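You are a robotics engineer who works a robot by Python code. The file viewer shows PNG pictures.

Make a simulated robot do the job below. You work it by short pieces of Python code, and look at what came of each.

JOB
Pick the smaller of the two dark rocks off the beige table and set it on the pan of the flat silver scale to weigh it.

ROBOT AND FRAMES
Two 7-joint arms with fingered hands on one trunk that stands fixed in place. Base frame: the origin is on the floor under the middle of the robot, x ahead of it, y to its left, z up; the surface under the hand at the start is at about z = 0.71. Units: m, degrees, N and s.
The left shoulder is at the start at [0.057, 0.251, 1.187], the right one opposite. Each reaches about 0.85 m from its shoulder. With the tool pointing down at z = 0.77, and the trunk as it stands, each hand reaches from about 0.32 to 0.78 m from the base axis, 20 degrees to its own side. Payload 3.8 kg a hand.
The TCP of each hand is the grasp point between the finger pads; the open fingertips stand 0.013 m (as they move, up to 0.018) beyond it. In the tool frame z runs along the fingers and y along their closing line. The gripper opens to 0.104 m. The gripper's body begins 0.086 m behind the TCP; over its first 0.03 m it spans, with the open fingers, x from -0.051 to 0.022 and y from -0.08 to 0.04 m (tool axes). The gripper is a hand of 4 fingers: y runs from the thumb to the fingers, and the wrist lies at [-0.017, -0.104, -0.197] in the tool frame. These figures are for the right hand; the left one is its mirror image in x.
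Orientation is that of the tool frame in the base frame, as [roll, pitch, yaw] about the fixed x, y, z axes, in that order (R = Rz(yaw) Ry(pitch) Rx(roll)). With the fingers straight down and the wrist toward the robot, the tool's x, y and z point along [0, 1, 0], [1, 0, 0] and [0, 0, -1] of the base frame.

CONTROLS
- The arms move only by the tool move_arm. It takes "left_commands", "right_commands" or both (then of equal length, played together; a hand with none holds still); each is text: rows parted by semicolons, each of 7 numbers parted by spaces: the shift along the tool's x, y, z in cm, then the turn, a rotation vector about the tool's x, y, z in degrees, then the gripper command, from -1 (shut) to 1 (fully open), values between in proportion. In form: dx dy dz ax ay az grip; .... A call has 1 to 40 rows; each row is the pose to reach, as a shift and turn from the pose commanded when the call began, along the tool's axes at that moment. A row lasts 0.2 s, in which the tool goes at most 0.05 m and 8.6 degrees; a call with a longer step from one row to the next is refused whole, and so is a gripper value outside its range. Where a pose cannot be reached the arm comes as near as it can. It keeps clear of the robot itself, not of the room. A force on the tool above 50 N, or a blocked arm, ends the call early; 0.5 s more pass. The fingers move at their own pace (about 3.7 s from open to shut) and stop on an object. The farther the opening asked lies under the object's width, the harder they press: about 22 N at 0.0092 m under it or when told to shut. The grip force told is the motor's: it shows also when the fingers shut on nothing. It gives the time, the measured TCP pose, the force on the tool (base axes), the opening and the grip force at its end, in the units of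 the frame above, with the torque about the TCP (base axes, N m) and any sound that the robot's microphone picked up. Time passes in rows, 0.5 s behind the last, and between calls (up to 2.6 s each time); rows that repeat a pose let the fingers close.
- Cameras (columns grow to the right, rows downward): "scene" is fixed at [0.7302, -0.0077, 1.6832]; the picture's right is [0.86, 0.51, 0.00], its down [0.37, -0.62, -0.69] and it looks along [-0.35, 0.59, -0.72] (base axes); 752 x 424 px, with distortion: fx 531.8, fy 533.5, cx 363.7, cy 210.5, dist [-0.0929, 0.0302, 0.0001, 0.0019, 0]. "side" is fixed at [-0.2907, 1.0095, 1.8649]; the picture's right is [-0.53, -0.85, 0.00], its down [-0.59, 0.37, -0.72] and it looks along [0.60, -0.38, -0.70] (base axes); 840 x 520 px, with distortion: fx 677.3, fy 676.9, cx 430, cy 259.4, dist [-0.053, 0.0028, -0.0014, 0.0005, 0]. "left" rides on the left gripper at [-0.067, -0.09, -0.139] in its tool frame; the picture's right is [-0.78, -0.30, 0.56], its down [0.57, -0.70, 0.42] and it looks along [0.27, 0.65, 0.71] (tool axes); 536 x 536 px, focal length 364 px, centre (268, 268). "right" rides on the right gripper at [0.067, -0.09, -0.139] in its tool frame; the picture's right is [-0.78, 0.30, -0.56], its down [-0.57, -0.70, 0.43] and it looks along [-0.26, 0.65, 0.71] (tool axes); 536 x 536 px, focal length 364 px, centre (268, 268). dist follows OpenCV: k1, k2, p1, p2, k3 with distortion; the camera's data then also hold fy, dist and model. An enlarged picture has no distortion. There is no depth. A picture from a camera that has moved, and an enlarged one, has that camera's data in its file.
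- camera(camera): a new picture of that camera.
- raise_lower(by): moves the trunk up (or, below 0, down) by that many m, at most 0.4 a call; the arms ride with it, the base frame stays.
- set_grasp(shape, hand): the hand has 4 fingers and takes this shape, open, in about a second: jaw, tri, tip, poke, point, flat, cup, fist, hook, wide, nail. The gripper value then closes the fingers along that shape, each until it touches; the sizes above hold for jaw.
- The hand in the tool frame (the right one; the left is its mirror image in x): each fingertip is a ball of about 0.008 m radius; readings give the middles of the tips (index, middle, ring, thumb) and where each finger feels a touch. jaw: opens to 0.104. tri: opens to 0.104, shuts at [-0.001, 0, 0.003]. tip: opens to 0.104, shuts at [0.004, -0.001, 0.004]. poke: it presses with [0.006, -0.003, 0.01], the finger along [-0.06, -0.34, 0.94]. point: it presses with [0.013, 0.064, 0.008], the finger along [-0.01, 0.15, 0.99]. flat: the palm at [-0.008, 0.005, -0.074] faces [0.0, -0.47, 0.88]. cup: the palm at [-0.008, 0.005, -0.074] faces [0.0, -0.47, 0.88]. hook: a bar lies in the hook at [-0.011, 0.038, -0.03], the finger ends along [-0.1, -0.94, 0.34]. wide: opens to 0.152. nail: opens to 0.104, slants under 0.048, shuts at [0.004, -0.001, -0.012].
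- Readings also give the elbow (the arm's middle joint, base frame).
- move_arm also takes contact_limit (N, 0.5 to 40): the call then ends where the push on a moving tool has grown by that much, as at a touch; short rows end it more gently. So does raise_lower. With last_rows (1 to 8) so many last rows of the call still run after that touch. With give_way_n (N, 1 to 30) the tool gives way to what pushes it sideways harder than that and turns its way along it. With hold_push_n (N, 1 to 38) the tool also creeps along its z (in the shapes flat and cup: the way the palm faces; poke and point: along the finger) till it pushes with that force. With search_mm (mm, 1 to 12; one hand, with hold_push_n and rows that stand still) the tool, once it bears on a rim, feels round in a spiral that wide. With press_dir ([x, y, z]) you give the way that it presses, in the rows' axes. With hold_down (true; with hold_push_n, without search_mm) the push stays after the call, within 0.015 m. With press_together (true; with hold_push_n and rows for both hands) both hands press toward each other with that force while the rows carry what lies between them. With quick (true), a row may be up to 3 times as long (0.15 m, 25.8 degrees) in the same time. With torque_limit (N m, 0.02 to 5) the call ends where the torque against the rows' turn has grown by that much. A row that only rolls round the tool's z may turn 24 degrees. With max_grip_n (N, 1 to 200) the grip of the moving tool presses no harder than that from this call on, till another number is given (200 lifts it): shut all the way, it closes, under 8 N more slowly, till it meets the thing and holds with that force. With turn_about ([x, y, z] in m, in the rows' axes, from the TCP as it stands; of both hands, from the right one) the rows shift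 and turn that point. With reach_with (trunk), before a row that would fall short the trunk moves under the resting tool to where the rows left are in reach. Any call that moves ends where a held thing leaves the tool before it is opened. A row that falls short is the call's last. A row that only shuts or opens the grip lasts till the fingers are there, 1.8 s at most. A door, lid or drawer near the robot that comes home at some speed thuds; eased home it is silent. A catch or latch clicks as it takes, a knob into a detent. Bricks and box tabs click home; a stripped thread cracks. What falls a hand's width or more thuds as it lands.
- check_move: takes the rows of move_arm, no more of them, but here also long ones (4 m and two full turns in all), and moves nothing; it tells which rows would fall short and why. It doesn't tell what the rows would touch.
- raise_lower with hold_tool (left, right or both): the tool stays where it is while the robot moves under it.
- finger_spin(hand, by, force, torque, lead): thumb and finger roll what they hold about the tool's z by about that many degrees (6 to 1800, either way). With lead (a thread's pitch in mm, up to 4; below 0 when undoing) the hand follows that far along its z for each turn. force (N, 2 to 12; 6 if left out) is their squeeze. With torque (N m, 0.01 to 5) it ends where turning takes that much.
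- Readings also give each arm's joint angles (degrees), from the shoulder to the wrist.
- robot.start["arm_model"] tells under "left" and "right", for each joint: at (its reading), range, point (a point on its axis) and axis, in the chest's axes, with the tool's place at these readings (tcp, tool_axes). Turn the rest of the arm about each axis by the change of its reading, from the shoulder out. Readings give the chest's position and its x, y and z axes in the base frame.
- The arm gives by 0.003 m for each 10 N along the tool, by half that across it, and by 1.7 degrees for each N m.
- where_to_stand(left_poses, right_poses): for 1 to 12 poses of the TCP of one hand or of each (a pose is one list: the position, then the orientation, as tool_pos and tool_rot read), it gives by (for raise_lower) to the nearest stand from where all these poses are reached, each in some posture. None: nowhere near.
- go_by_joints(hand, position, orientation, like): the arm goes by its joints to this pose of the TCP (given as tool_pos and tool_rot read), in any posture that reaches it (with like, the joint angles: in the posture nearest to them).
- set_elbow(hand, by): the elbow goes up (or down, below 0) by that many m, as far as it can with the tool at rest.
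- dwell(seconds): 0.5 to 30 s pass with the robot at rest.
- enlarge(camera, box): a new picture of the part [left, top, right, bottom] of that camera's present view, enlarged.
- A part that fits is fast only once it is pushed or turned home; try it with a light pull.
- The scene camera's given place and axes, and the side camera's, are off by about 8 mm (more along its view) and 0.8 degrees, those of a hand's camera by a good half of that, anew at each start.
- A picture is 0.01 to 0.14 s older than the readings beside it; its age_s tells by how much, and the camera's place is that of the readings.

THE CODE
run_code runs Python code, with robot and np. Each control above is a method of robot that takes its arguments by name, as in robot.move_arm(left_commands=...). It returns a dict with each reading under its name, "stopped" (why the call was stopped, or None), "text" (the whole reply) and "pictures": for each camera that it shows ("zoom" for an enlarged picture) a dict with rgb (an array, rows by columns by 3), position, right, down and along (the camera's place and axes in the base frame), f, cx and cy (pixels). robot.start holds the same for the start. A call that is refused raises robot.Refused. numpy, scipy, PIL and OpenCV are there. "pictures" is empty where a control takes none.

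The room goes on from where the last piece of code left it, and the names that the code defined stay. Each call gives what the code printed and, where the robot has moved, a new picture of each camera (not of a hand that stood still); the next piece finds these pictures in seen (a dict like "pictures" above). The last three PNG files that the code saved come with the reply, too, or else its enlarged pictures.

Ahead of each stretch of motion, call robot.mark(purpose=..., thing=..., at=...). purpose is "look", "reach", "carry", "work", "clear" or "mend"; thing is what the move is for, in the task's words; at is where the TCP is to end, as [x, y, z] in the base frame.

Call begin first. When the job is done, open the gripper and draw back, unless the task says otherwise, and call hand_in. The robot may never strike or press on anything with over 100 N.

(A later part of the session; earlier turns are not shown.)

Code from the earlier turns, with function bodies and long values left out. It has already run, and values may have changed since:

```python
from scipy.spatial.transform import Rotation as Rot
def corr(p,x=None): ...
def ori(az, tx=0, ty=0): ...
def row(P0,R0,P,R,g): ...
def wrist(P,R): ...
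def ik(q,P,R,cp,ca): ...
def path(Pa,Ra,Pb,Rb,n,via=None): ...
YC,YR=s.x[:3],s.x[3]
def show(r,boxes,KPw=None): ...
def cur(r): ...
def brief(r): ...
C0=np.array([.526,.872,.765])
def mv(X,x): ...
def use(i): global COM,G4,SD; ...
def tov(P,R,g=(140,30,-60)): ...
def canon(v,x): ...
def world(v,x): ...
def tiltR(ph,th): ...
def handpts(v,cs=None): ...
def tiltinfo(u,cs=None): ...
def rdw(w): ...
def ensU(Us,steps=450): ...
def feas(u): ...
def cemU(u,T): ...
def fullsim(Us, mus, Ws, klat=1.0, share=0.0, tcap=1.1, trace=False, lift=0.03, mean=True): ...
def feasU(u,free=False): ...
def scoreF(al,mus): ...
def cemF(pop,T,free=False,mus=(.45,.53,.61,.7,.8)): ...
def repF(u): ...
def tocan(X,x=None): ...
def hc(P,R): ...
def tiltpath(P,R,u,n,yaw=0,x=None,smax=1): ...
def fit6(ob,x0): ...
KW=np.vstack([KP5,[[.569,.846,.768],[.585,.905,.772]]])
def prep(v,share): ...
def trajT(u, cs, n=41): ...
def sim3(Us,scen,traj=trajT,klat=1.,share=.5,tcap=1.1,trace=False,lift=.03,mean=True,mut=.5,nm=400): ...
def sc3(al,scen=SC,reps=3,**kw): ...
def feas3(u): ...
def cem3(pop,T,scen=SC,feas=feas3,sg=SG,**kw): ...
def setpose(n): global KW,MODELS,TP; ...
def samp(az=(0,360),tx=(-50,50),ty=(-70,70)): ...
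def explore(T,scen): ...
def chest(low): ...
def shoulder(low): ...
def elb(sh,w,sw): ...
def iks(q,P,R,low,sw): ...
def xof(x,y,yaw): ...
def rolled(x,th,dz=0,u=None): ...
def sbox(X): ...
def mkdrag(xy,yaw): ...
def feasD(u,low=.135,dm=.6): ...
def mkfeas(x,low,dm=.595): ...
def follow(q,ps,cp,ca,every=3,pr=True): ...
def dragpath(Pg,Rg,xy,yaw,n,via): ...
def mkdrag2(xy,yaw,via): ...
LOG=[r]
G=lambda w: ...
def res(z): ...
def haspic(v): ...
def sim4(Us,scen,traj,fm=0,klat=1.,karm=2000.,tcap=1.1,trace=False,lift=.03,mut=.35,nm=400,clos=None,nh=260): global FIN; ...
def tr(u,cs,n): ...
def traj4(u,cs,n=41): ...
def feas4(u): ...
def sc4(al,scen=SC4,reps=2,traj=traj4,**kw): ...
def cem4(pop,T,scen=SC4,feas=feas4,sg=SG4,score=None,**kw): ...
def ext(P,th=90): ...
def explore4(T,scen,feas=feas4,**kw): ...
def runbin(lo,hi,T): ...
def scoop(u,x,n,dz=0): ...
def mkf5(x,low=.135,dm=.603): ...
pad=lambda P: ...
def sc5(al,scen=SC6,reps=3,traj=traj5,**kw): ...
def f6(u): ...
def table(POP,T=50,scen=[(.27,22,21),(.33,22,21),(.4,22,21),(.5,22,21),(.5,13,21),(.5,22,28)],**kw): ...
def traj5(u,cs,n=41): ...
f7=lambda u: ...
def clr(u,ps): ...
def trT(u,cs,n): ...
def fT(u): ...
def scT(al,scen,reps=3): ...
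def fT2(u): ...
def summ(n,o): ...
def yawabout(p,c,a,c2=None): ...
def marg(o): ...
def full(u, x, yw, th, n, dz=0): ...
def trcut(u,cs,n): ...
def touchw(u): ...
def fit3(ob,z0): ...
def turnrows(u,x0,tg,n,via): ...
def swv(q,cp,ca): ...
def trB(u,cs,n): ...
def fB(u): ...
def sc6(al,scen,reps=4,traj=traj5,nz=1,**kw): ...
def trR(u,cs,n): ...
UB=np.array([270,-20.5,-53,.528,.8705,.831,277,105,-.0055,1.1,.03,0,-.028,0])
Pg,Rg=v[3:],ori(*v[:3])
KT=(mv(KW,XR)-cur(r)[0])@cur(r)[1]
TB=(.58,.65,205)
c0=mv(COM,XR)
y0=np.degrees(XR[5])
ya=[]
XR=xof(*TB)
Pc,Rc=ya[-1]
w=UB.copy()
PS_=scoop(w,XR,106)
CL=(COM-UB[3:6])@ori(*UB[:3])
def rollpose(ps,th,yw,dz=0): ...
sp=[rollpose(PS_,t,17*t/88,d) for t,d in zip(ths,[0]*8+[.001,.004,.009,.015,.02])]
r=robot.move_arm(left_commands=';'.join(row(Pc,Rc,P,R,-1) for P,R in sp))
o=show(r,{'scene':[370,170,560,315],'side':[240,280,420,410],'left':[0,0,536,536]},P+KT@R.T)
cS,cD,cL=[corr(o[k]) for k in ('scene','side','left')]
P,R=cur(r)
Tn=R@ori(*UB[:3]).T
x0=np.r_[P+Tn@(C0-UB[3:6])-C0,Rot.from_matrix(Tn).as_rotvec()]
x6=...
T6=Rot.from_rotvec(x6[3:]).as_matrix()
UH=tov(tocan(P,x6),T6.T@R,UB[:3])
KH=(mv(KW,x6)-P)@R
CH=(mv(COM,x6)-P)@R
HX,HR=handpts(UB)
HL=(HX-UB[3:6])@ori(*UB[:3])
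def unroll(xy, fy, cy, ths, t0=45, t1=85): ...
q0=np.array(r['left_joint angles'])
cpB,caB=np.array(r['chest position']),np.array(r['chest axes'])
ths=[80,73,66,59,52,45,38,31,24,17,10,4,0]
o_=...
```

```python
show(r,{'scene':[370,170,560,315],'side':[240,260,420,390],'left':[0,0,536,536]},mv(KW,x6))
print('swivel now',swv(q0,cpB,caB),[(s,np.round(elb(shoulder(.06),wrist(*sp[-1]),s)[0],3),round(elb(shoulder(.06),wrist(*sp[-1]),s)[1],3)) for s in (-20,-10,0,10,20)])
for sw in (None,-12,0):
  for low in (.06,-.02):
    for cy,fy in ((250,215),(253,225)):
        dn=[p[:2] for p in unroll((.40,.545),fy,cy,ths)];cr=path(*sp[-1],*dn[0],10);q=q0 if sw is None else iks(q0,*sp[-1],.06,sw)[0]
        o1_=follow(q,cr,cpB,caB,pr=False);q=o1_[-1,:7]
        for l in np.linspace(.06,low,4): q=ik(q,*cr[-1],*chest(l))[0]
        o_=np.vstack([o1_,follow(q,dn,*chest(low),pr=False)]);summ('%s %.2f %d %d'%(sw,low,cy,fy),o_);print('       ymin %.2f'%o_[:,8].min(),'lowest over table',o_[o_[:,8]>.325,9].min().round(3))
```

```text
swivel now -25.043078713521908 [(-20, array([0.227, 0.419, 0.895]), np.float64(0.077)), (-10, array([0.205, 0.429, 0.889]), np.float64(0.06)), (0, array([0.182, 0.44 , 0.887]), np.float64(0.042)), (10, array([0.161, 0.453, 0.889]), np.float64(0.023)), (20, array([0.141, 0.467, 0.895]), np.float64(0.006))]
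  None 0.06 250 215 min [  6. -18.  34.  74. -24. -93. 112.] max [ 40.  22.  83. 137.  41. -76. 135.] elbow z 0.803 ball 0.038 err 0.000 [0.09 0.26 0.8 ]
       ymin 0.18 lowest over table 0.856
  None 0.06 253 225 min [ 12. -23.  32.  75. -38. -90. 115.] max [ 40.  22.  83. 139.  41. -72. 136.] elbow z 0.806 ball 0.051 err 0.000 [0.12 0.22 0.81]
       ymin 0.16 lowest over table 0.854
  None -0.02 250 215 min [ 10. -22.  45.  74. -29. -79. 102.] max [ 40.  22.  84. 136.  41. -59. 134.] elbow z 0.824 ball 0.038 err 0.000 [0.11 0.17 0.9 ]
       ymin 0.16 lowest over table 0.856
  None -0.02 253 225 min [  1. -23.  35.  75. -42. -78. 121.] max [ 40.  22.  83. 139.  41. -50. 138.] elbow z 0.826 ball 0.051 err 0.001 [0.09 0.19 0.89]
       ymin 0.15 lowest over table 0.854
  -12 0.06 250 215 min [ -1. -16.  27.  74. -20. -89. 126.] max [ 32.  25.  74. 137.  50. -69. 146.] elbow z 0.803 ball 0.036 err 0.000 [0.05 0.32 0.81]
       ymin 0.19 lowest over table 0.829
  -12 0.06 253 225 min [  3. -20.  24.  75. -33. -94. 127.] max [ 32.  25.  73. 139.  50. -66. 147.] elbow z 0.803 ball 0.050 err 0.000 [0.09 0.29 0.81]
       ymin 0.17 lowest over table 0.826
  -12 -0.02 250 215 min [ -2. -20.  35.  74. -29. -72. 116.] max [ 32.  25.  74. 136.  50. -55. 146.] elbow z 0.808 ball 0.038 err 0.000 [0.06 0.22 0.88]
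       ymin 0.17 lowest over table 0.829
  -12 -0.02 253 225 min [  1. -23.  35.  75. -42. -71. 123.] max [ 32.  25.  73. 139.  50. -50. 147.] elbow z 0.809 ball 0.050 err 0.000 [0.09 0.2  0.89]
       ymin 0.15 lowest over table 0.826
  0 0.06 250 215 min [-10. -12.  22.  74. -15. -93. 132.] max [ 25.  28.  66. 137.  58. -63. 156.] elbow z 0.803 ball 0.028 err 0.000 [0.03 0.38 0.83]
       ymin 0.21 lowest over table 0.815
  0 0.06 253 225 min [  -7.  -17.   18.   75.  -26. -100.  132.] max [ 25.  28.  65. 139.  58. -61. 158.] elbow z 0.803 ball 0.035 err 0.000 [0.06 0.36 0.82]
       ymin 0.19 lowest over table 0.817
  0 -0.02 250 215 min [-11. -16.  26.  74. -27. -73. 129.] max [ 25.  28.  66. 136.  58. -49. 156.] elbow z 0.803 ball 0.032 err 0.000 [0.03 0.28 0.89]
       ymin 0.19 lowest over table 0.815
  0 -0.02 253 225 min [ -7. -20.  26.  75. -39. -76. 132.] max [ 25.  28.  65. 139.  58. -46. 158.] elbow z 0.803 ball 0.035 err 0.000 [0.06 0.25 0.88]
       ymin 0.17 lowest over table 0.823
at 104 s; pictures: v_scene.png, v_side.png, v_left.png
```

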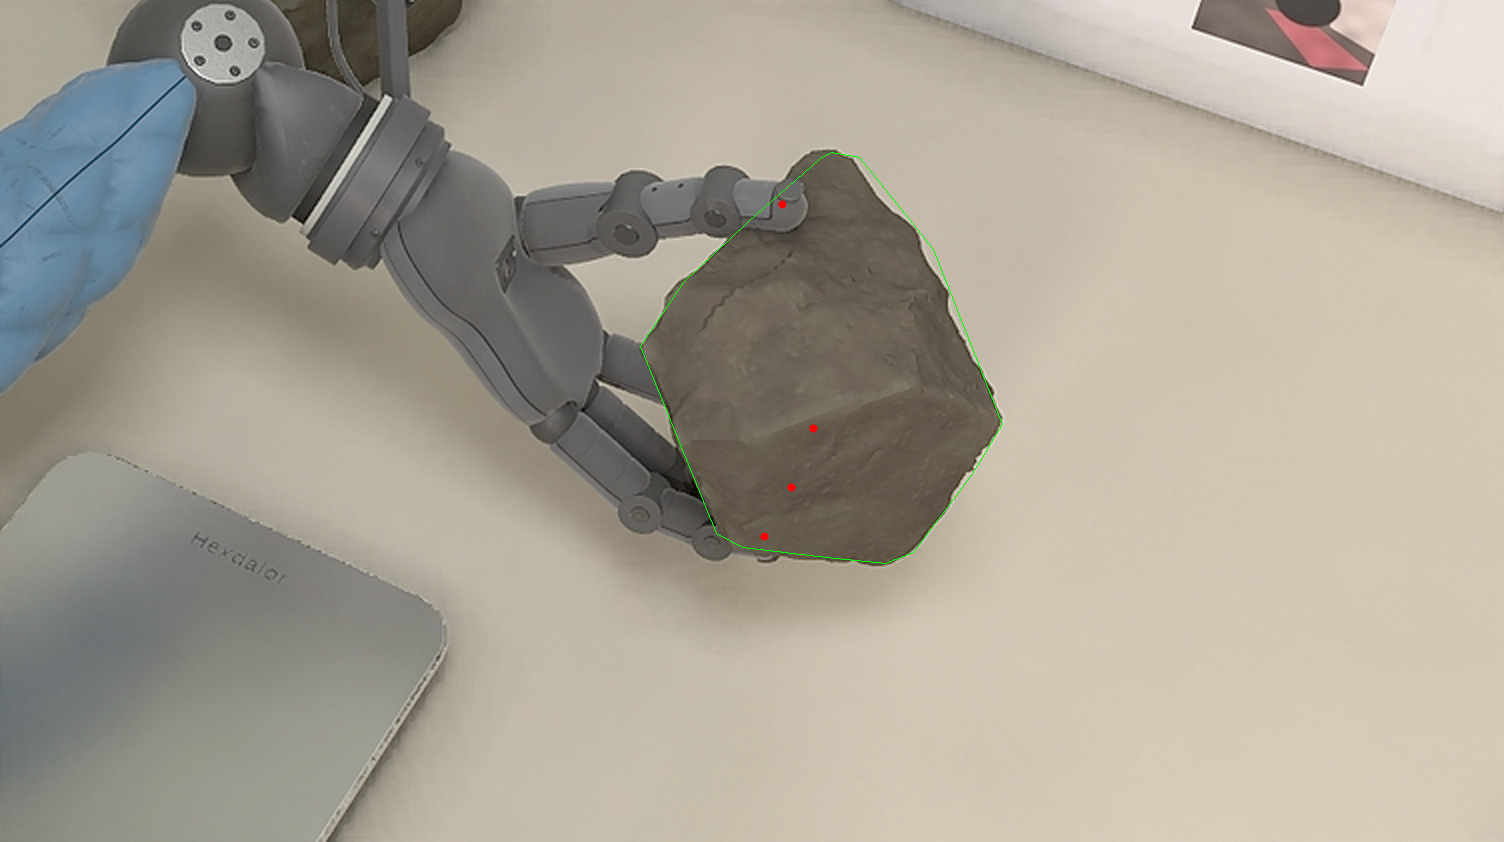

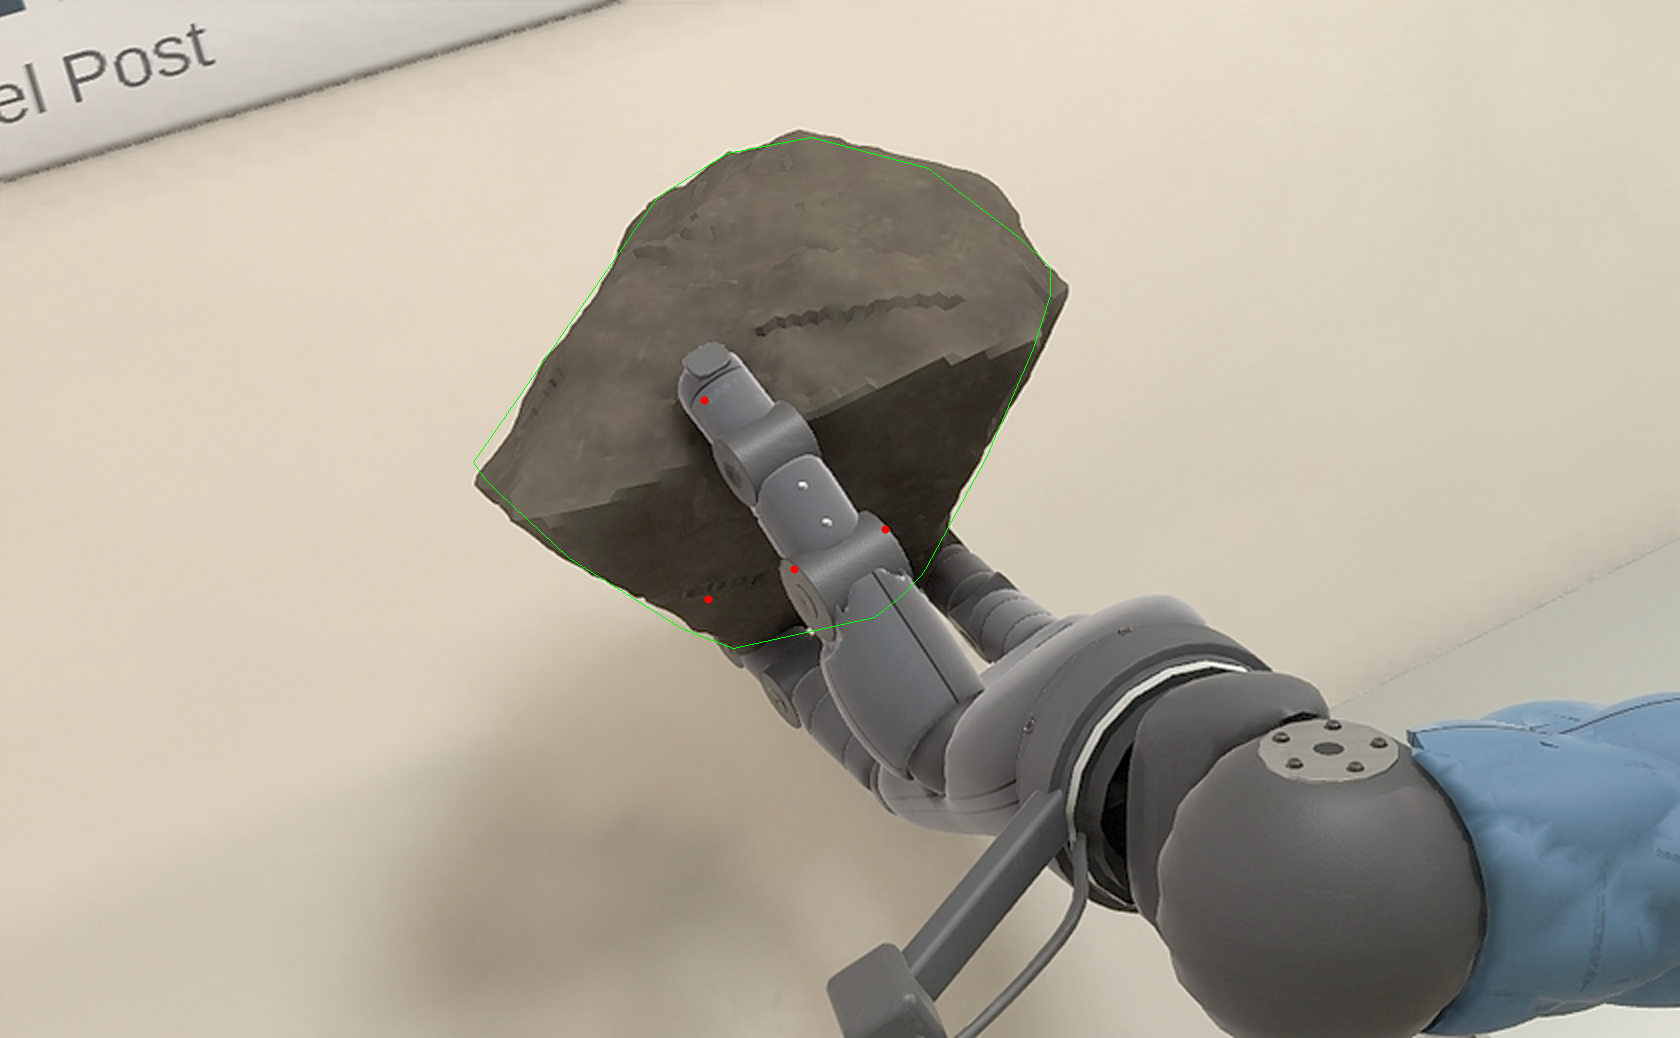

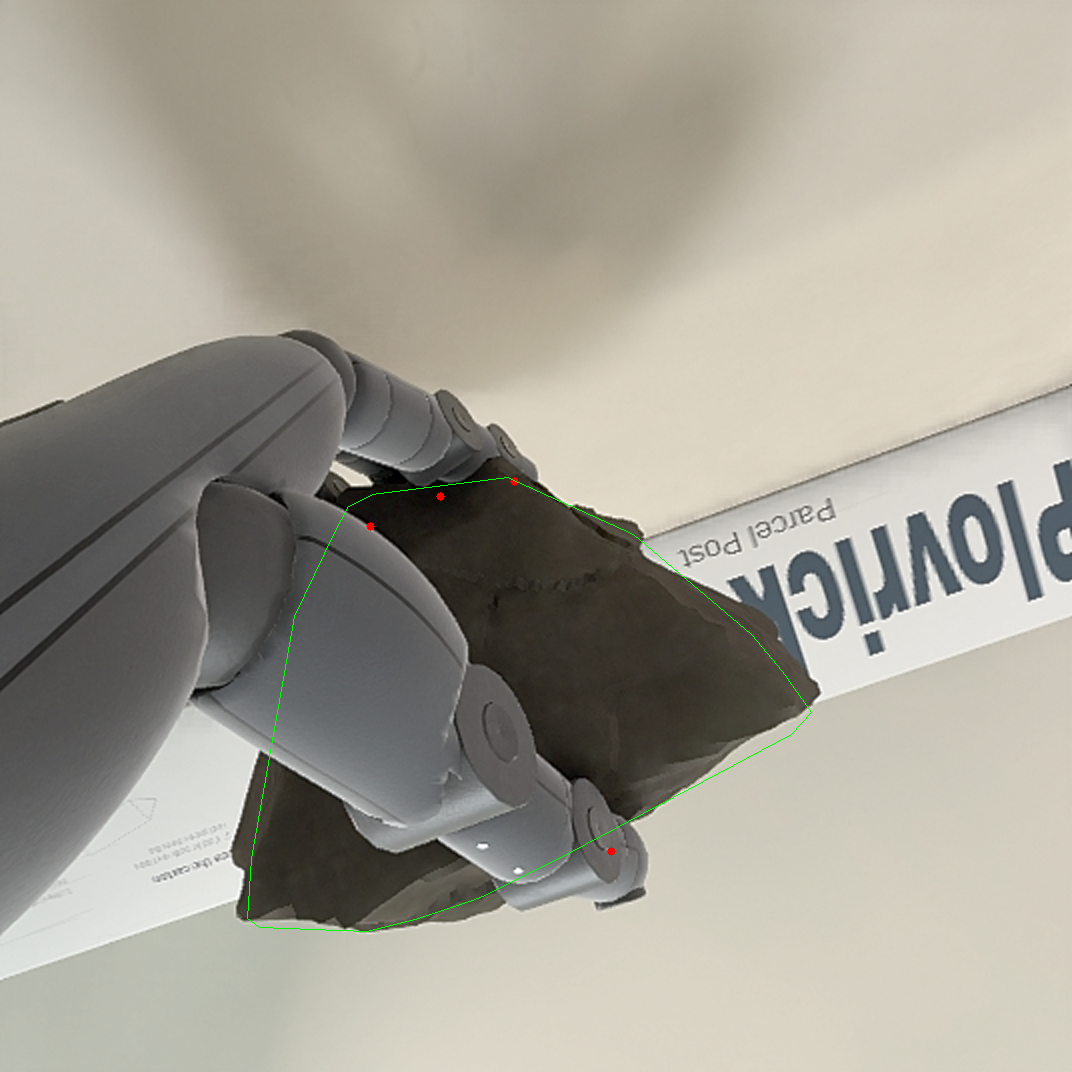

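```python
dn=[p[:2] for p in unroll((.398,.545),213,250,ths)];Pc,Rc=sp[-1];cr=path(Pc,Rc,*dn[0],12,via=(Pc+dn[0][0])/2+[.005,-.01,.004])
o_=follow(q0,cr+dn,cpB,caB,pr=False);summ('all',o_);print(clr(UB,cr))
ck=robot.check_move(left_commands=';'.join(row(Pc,Rc,P,R,-1) for P,R in cr+dn[1:]))['text'];print(ck);assert 'every row' in ck and o_[:,10].min()>.025
robot.mark(purpose='carry',thing='the smaller dark rock',at=dn[-1][0].round(3).tolist())
r=robot.move_arm(left_commands=';'.join(row(Pc,Rc,P,R,-1) for P,R in cr));brief(r);LOG.append(r);P,R=cur(r);print(P-cr[-1][0],np.degrees(Rot.from_matrix(R@cr[-1][1].T).as_rotvec()),o_[11].round(2))
o=show(r,{'scene':[240,170,460,365],'side':[350,290,600,480],'left':[0,0,536,536]},P+KH@R.T)
```

```text
all    min [  5. -18.  35.  73. -21. -94. 110.] max [ 40.  22.  83. 137.  41. -76. 134.] elbow z 0.803 ball 0.034 err 0.000 [0.08 0.26 0.8 ]
scale: hand 0.019 rock 0.035  big 0.077
every row is in reach
left fingertips at the last pose, as now bent (base frame): [[0.374, 0.597, 0.845], [0.358, 0.592, 0.825], [0.345, 0.581, 0.806], [0.422, 0.506, 0.871]]
clock: 108.5
left_tool_pos: [0.3296, 0.5974, 0.8828]
left_tool_rot: [-77.6, -4.5, -52.3]
left_wrist_force: [0.6, 0.7, -18.2]
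left_moment: [0.14, 0.55, -0.01]
left_width: 0.1116
left_finger_force: 22.2
left_shape: wide
left_fingertips: [[-0.0123, 0.0592, 0.0024], [0.011, 0.0714, -0.0022], [0.0355, 0.0734, -0.0069], [0.002, -0.046, 0.0036]]
left_touch: [[-0.0098, 0.0468, -0.0214], [0.014, 0.0658, 0.0001], [0.0344, 0.0703, -0.0056], [0.0006, -0.0408, -0.0069]]
left_joint angles: [99.5, 12.6, 134.9, 136.6, -2.8, -103.1, 53.1]
left_elbow: [0.3861, 0.3385, 1.1123]
left joints allow a turn about the tool's z of: [270.0, -160.0]
trunk travel left (down, up): [-0.279, 0.477]
chest position: [0.0607, 0.0032, 1.1275]
chest axes: [[0.9885, -0.0004, -0.151], [0.0, 1.0, -0.0028], [0.151, 0.0027, 0.9885]]
stopped None
[ 0.001  -0.0005 -0.0004] [-0.4824  0.6248 -0.0435] [ 25.5  -18.    83.28 135.75  31.59 -76.17 134.38   0.17   0.18   0.83   0.05   0.  ]
at 108 s; pictures: scene, left, side, v_scene.png, v_side.png, v_left.png
```

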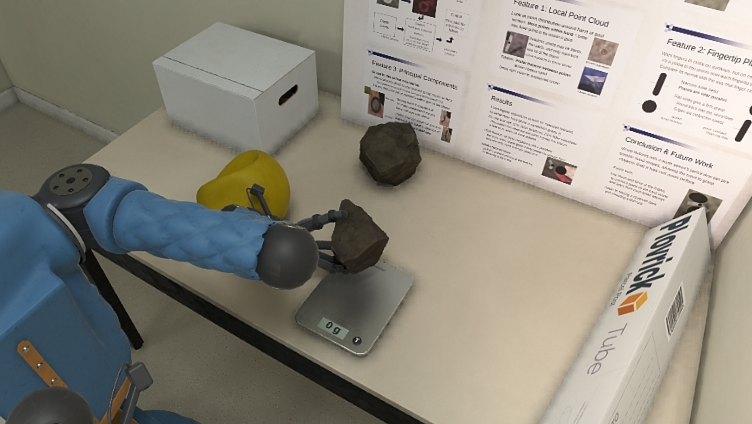

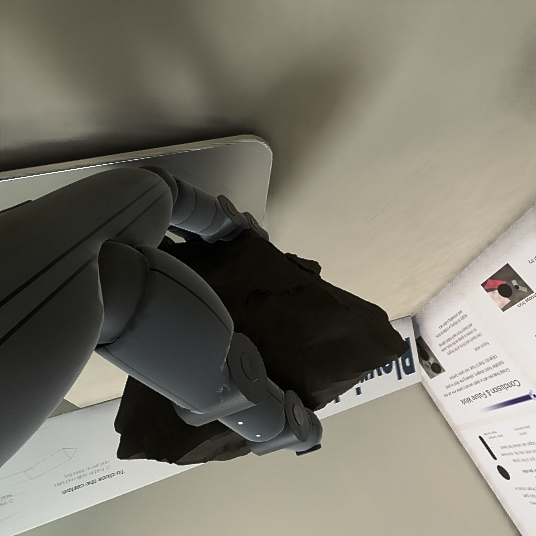

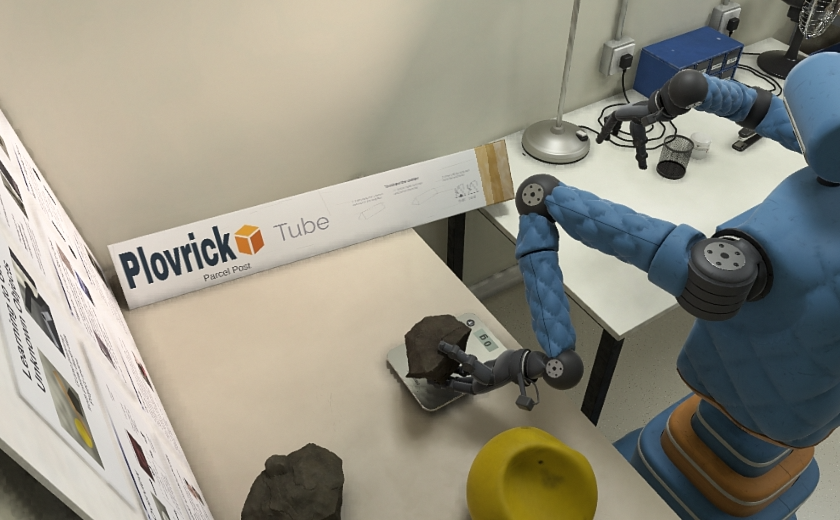

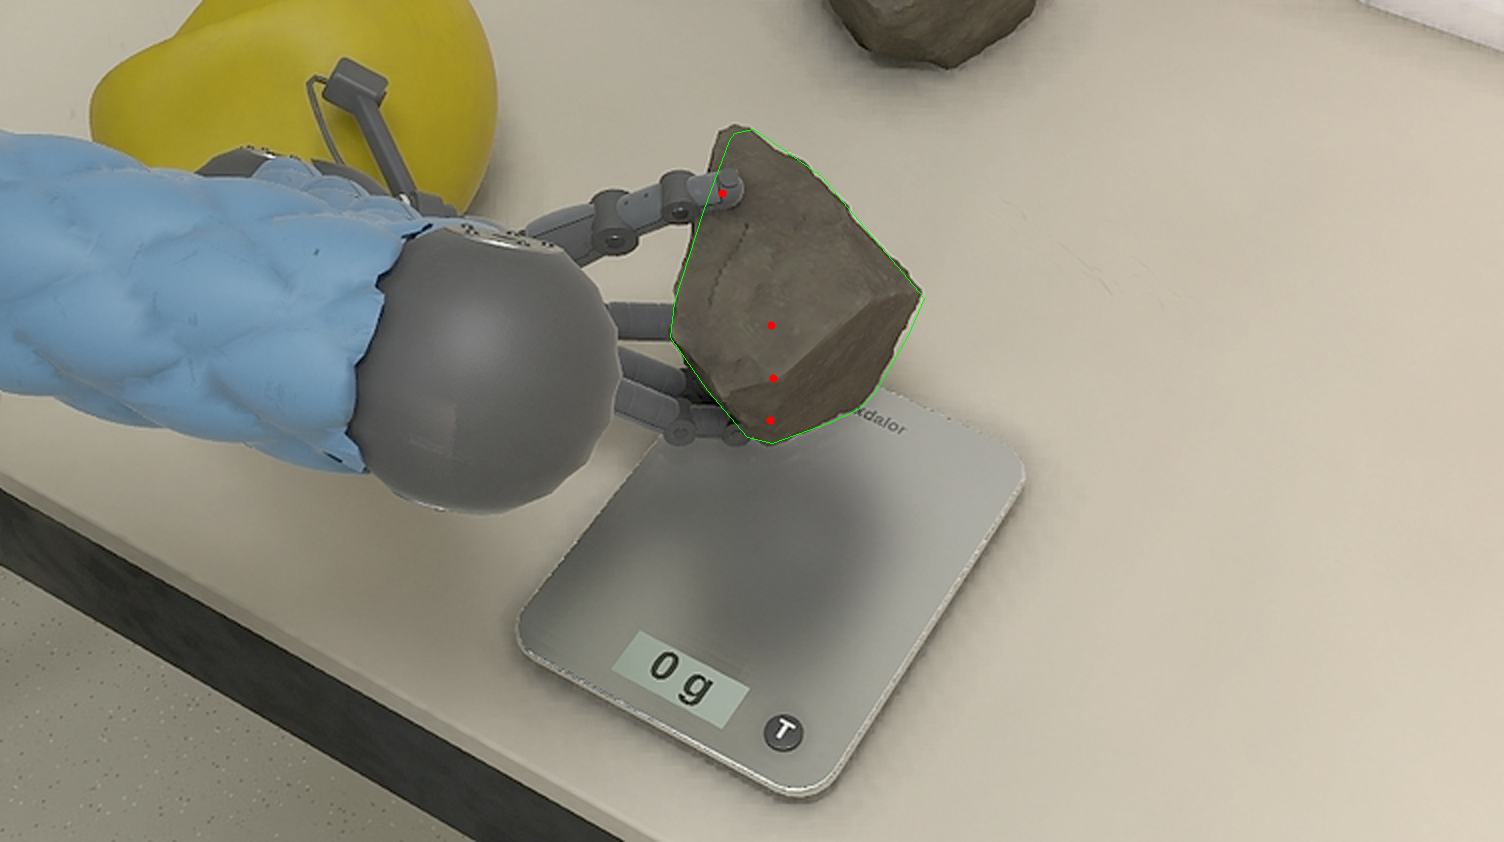

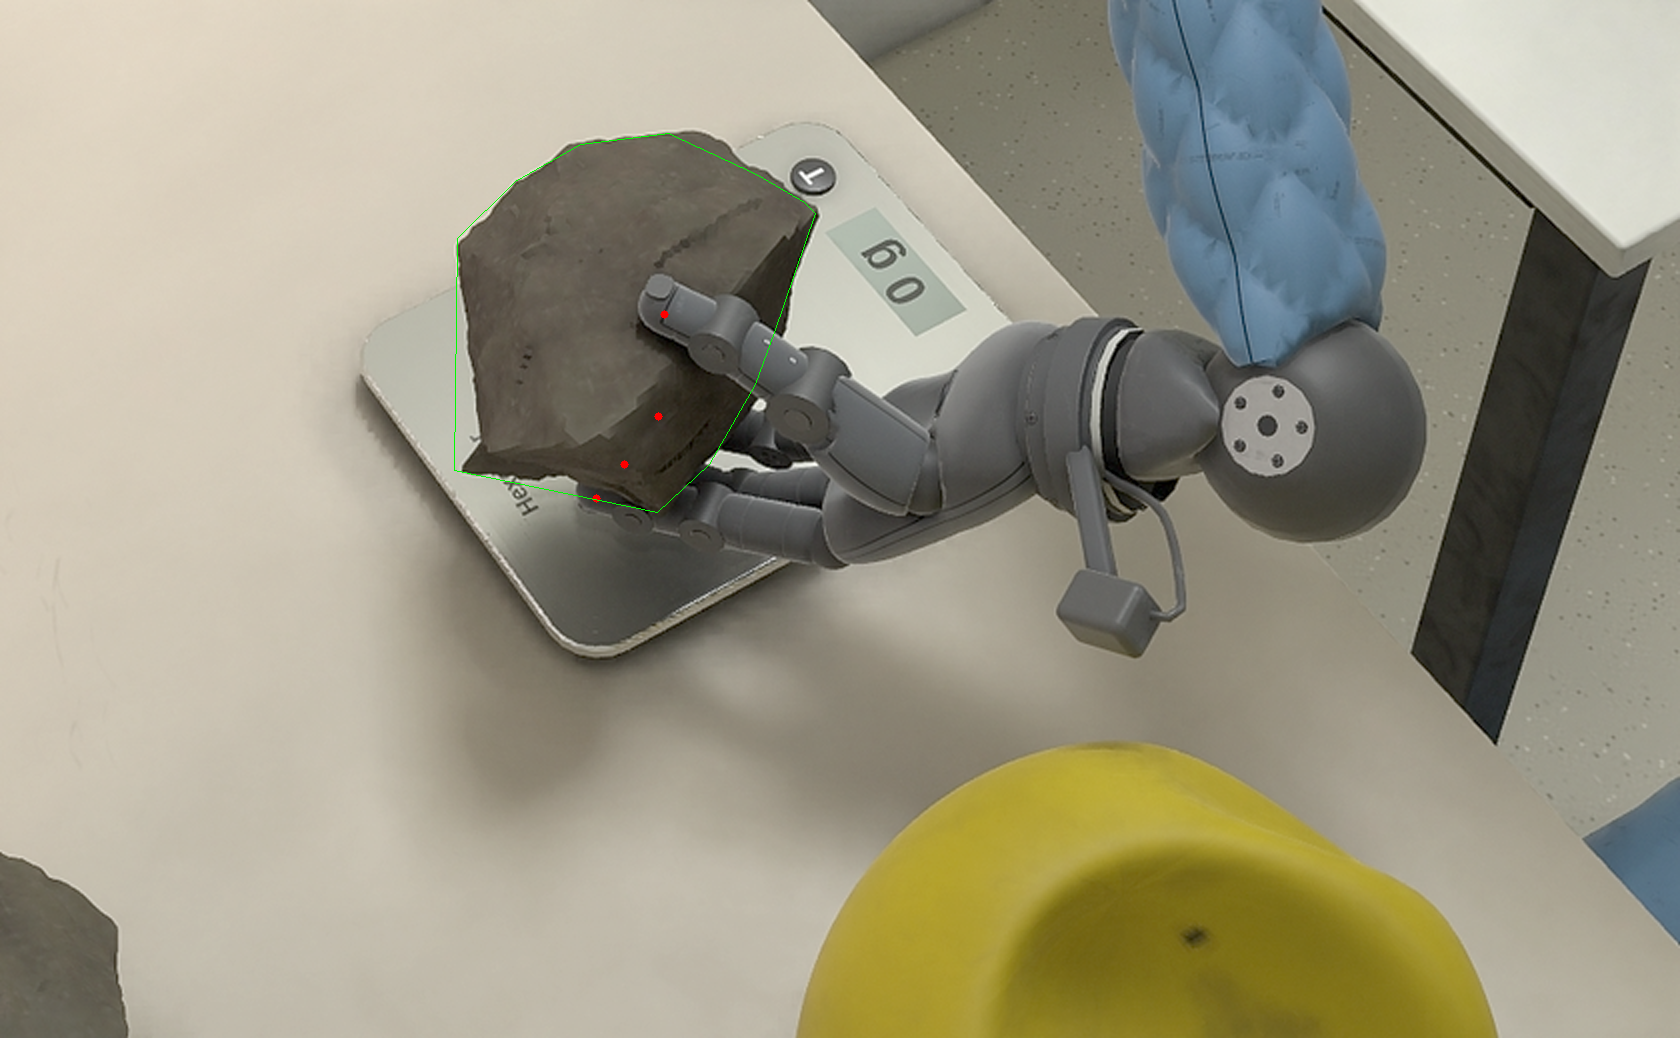

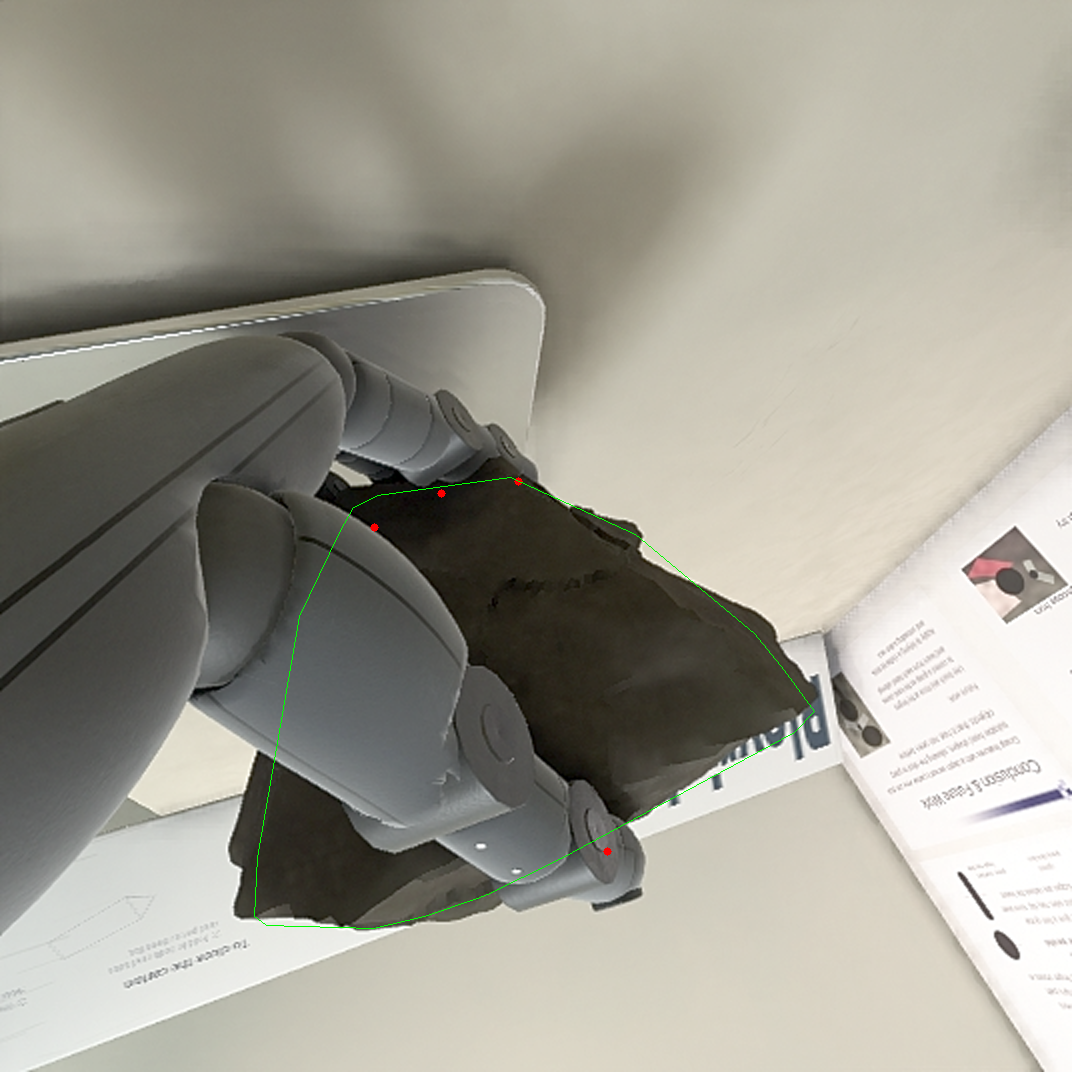

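```python
rows=';'.join(row(*cr[-1],P,R,-1) for P,R in dn[1:])
print(rows.replace(';','\n'))
c=robot.check_move(left_commands=rows)
print(c['text'])
print(r['text'])
for P,R in dn: print(np.round(P,4))
```

```text
-0.139 0.491 0.212 -4.151 7.361 4.411 -1.000
-0.196 0.959 0.444 -7.624 14.821 9.223 -1.000
-0.068 1.251 0.752 -10.390 22.326 14.411 -1.000
0.703 1.403 1.202 -12.419 29.819 19.948 -1.000
1.580 1.344 1.482 -13.680 37.244 25.806 -1.000
2.729 1.394 1.518 -15.886 38.164 32.491 -1.000
3.865 1.581 1.522 -18.084 39.001 39.192 -1.000
4.970 1.900 1.494 -20.275 39.752 45.909 -1.000
6.028 2.348 1.435 -22.456 40.415 52.642 -1.000
7.029 2.854 1.359 -24.629 40.988 59.390 -1.000
7.840 3.253 1.301 -26.483 41.406 65.186 -1.000
8.354 3.540 1.256 -27.716 41.646 69.056 -1.000
every row is in reach
left fingertips at the last pose, as now bent (base frame): [[0.374, 0.597, 0.845], [0.358, 0.593, 0.825], [0.345, 0.581, 0.806], [0.422, 0.506, 0.87]]
clock: 108.5
left_tool_pos: [0.3296, 0.5974, 0.8828]
left_tool_rot: [-77.6, -4.5, -52.3]
left_wrist_force: [0.6, 0.7, -18.2]
left_moment: [0.14, 0.55, -0.01]
left_width: 0.1116
left_finger_force: 22.2
left_shape: wide
left_fingertips: [[-0.0123, 0.0592, 0.0024], [0.011, 0.0714, -0.0022], [0.0355, 0.0734, -0.0069], [0.002, -0.046, 0.0036]]
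left_touch: [[-0.0098, 0.0468, -0.0214], [0.014, 0.0658, 0.0001], [0.0344, 0.0703, -0.0056], [0.0006, -0.0408, -0.0069]]
left_joint angles: [99.5, 12.6, 134.9, 136.6, -2.8, -103.1, 53.1]
left_elbow: [0.3861, 0.3385, 1.1123]
right_tool_pos: [0.4983, 0.0206, 1.0295]
right_tool_rot: [-179.9, 0.2, 89.9]
right_wrist_force: [-0.2, 1.0, -0.7]
right_moment: [0.0, 0.01, 0.0]
right_width: 0.1037
right_finger_force: 0.0
right_shape: jaw
right_fingertips: [[0.0117, 0.0593, 0.0032], [-0.0117, 0.0603, 0.0037], [-0.0356, 0.0604, 0.0003], [0.0, -0.0598, 0.0015]]
right_joint angles: [90.6, 7.4, -63.5, 107.4, 48.4, -115.7, 79.2]
right_elbow: [0.3972, -0.2673, 1.0943]
left joints allow a turn about the tool's z of: [270.0, -160.0]
trunk travel left (down, up): [-0.279, 0.477]
chest position: [0.0607, 0.0032, 1.1275]
chest axes: [[0.9885, -0.0004, -0.151], [0.0, 1.0, -0.0028], [0.151, 0.0027, 0.9885]]
[0.3286 0.5979 0.8832]
[0.3305 0.6006 0.8788]
[0.333  0.6029 0.8747]
[0.3368 0.604  0.8727]
[0.3452 0.6007 0.8728]
[0.3526 0.5955 0.8747]
[0.36   0.5867 0.8752]
[0.3673 0.5779 0.8743]
[0.3746 0.5693 0.872 ]
[0.3816 0.5609 0.8684]
[0.3883 0.5529 0.8641]
[0.3937 0.5465 0.8607]
[0.3971 0.5424 0.8582]
at 108 s; pictures: scene, side
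```

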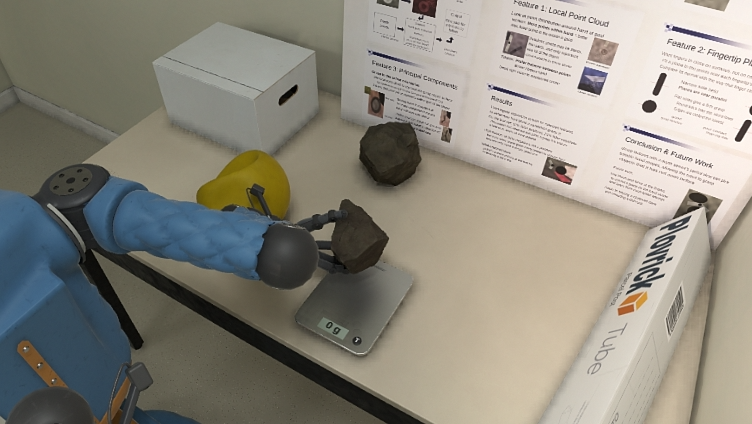

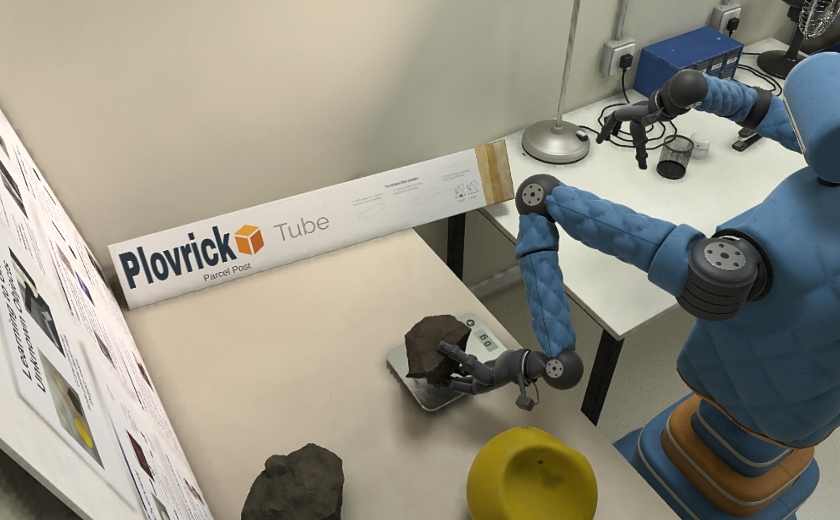

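```python
q0=r['left_joint angles']
o=follow(q0,dn,cpB,caB,every=1)
for P,R in dn: print(np.round(wrist(P,R),3), np.round(P+R@np.array([-0.067,-0.09,-0.139]),3), 'cam-ball %.3f'%(np.linalg.norm(P+R@np.array([-0.067,-0.09,-0.139])-YC)-YR), 'rock low %.4f'%((P+KH@R.T)[:,2].min()))
P,R=cur(r)
o_=show(r,{'scene':[240,170,460,365],'side':[350,290,600,480],'left':[0,0,536,536]},P+KH@R.T)
```

```text
0 [0.329 0.598 0.883] [  99.   13.  136.  136.   -2. -103.   53.] [0.388 0.345 1.108] ball 0.055 d 0.289 err 0.000
   1 [0.33  0.601 0.879] [  95.   12.  131.  134.   -7. -104.   51.] [0.387 0.34  1.089] ball 0.043 d 0.296 err 0.000
   2 [0.333 0.603 0.875] [  91.   10.  126.  133.  -11. -105.   48.] [0.386 0.335 1.07 ] ball 0.036 d 0.304 err 0.000
   3 [0.337 0.604 0.873] [  88.    9.  121.  131.  -15. -105.   45.] [0.383 0.33  1.053] ball 0.034 d 0.311 err 0.000
   4 [0.345 0.601 0.873] [  85.    7.  117.  130.  -17. -105.   41.] [0.382 0.319 1.039] ball 0.040 d 0.316 err 0.000
   5 [0.353 0.595 0.875] [  82.    5.  113.  130.  -18. -106.   37.] [0.38  0.309 1.026] ball 0.049 d 0.318 err 0.000
   6 [0.36  0.587 0.875] [  82.   -1.  111.  133.  -17. -100.   35.] [0.384 0.277 1.026] ball 0.072 d 0.305 err 0.000
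   7 [0.367 0.578 0.874] [ 82.  -7. 109. 135. -16. -93.  34.] [0.385 0.243 1.024] ball 0.094 d 0.294 err 0.000
   8 [0.375 0.569 0.872] [ 81. -13. 108. 136. -15. -85.  32.] [0.381 0.209 1.022] ball 0.115 d 0.286 err 0.000
   9 [0.382 0.561 0.868] [ 80. -19. 107. 137. -15. -76.  31.] [0.373 0.175 1.02 ] ball 0.135 d 0.282 err 0.000
   10 [0.388 0.553 0.864] [ 84. -23. 110. 137. -13. -65.  24.] [0.373 0.152 1.04 ] ball 0.155 d 0.282 err 0.003
   11 [0.394 0.547 0.861] [ 95. -23. 120. 137.  -8. -55.   8.] [0.383 0.15  1.09 ] ball 0.171 d 0.285 err 0.002
   12 [0.397 0.542 0.858] [ 99. -23. 125. 136.  -3. -49.  -2.] [0.384 0.149 1.113] ball 0.182 d 0.288 err 0.000
[0.166 0.456 0.941] [0.162 0.559 0.934] cam-ball 0.041 rock low 0.8120
[0.16  0.475 0.95 ] [0.167 0.578 0.947] cam-ball 0.049 rock low 0.8006
[0.157 0.493 0.958] [0.176 0.594 0.959] cam-ball 0.062 rock low 0.7907
[0.158 0.508 0.967] [0.189 0.606 0.973] cam-ball 0.081 rock low 0.7841
[0.166 0.517 0.976] [0.208 0.61  0.987] cam-ball 0.105 rock low 0.7810
[0.173 0.522 0.986] [0.227 0.609 1.001] cam-ball 0.128 rock low 0.7810
[0.19  0.503 0.993] [0.244 0.588 1.011] cam-ball 0.148 rock low 0.7810
[0.207 0.483 0.997] [0.263 0.566 1.019] cam-ball 0.169 rock low 0.7810
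[0.224 0.462 0.997] [0.281 0.544 1.022] cam-ball 0.189 rock low 0.7810
[0.24  0.442 0.995] [0.3   0.521 1.022] cam-ball 0.209 rock low 0.7810
[0.257 0.423 0.989] [0.319 0.499 1.02 ] cam-ball 0.228 rock low 0.7817
[0.271 0.406 0.984] [0.335 0.48  1.016] cam-ball 0.245 rock low 0.7825
[0.28  0.396 0.979] [0.345 0.468 1.012] cam-ball 0.256 rock low 0.7830
at 108 s; pictures: v_scene.png, v_side.png, v_left.png
```

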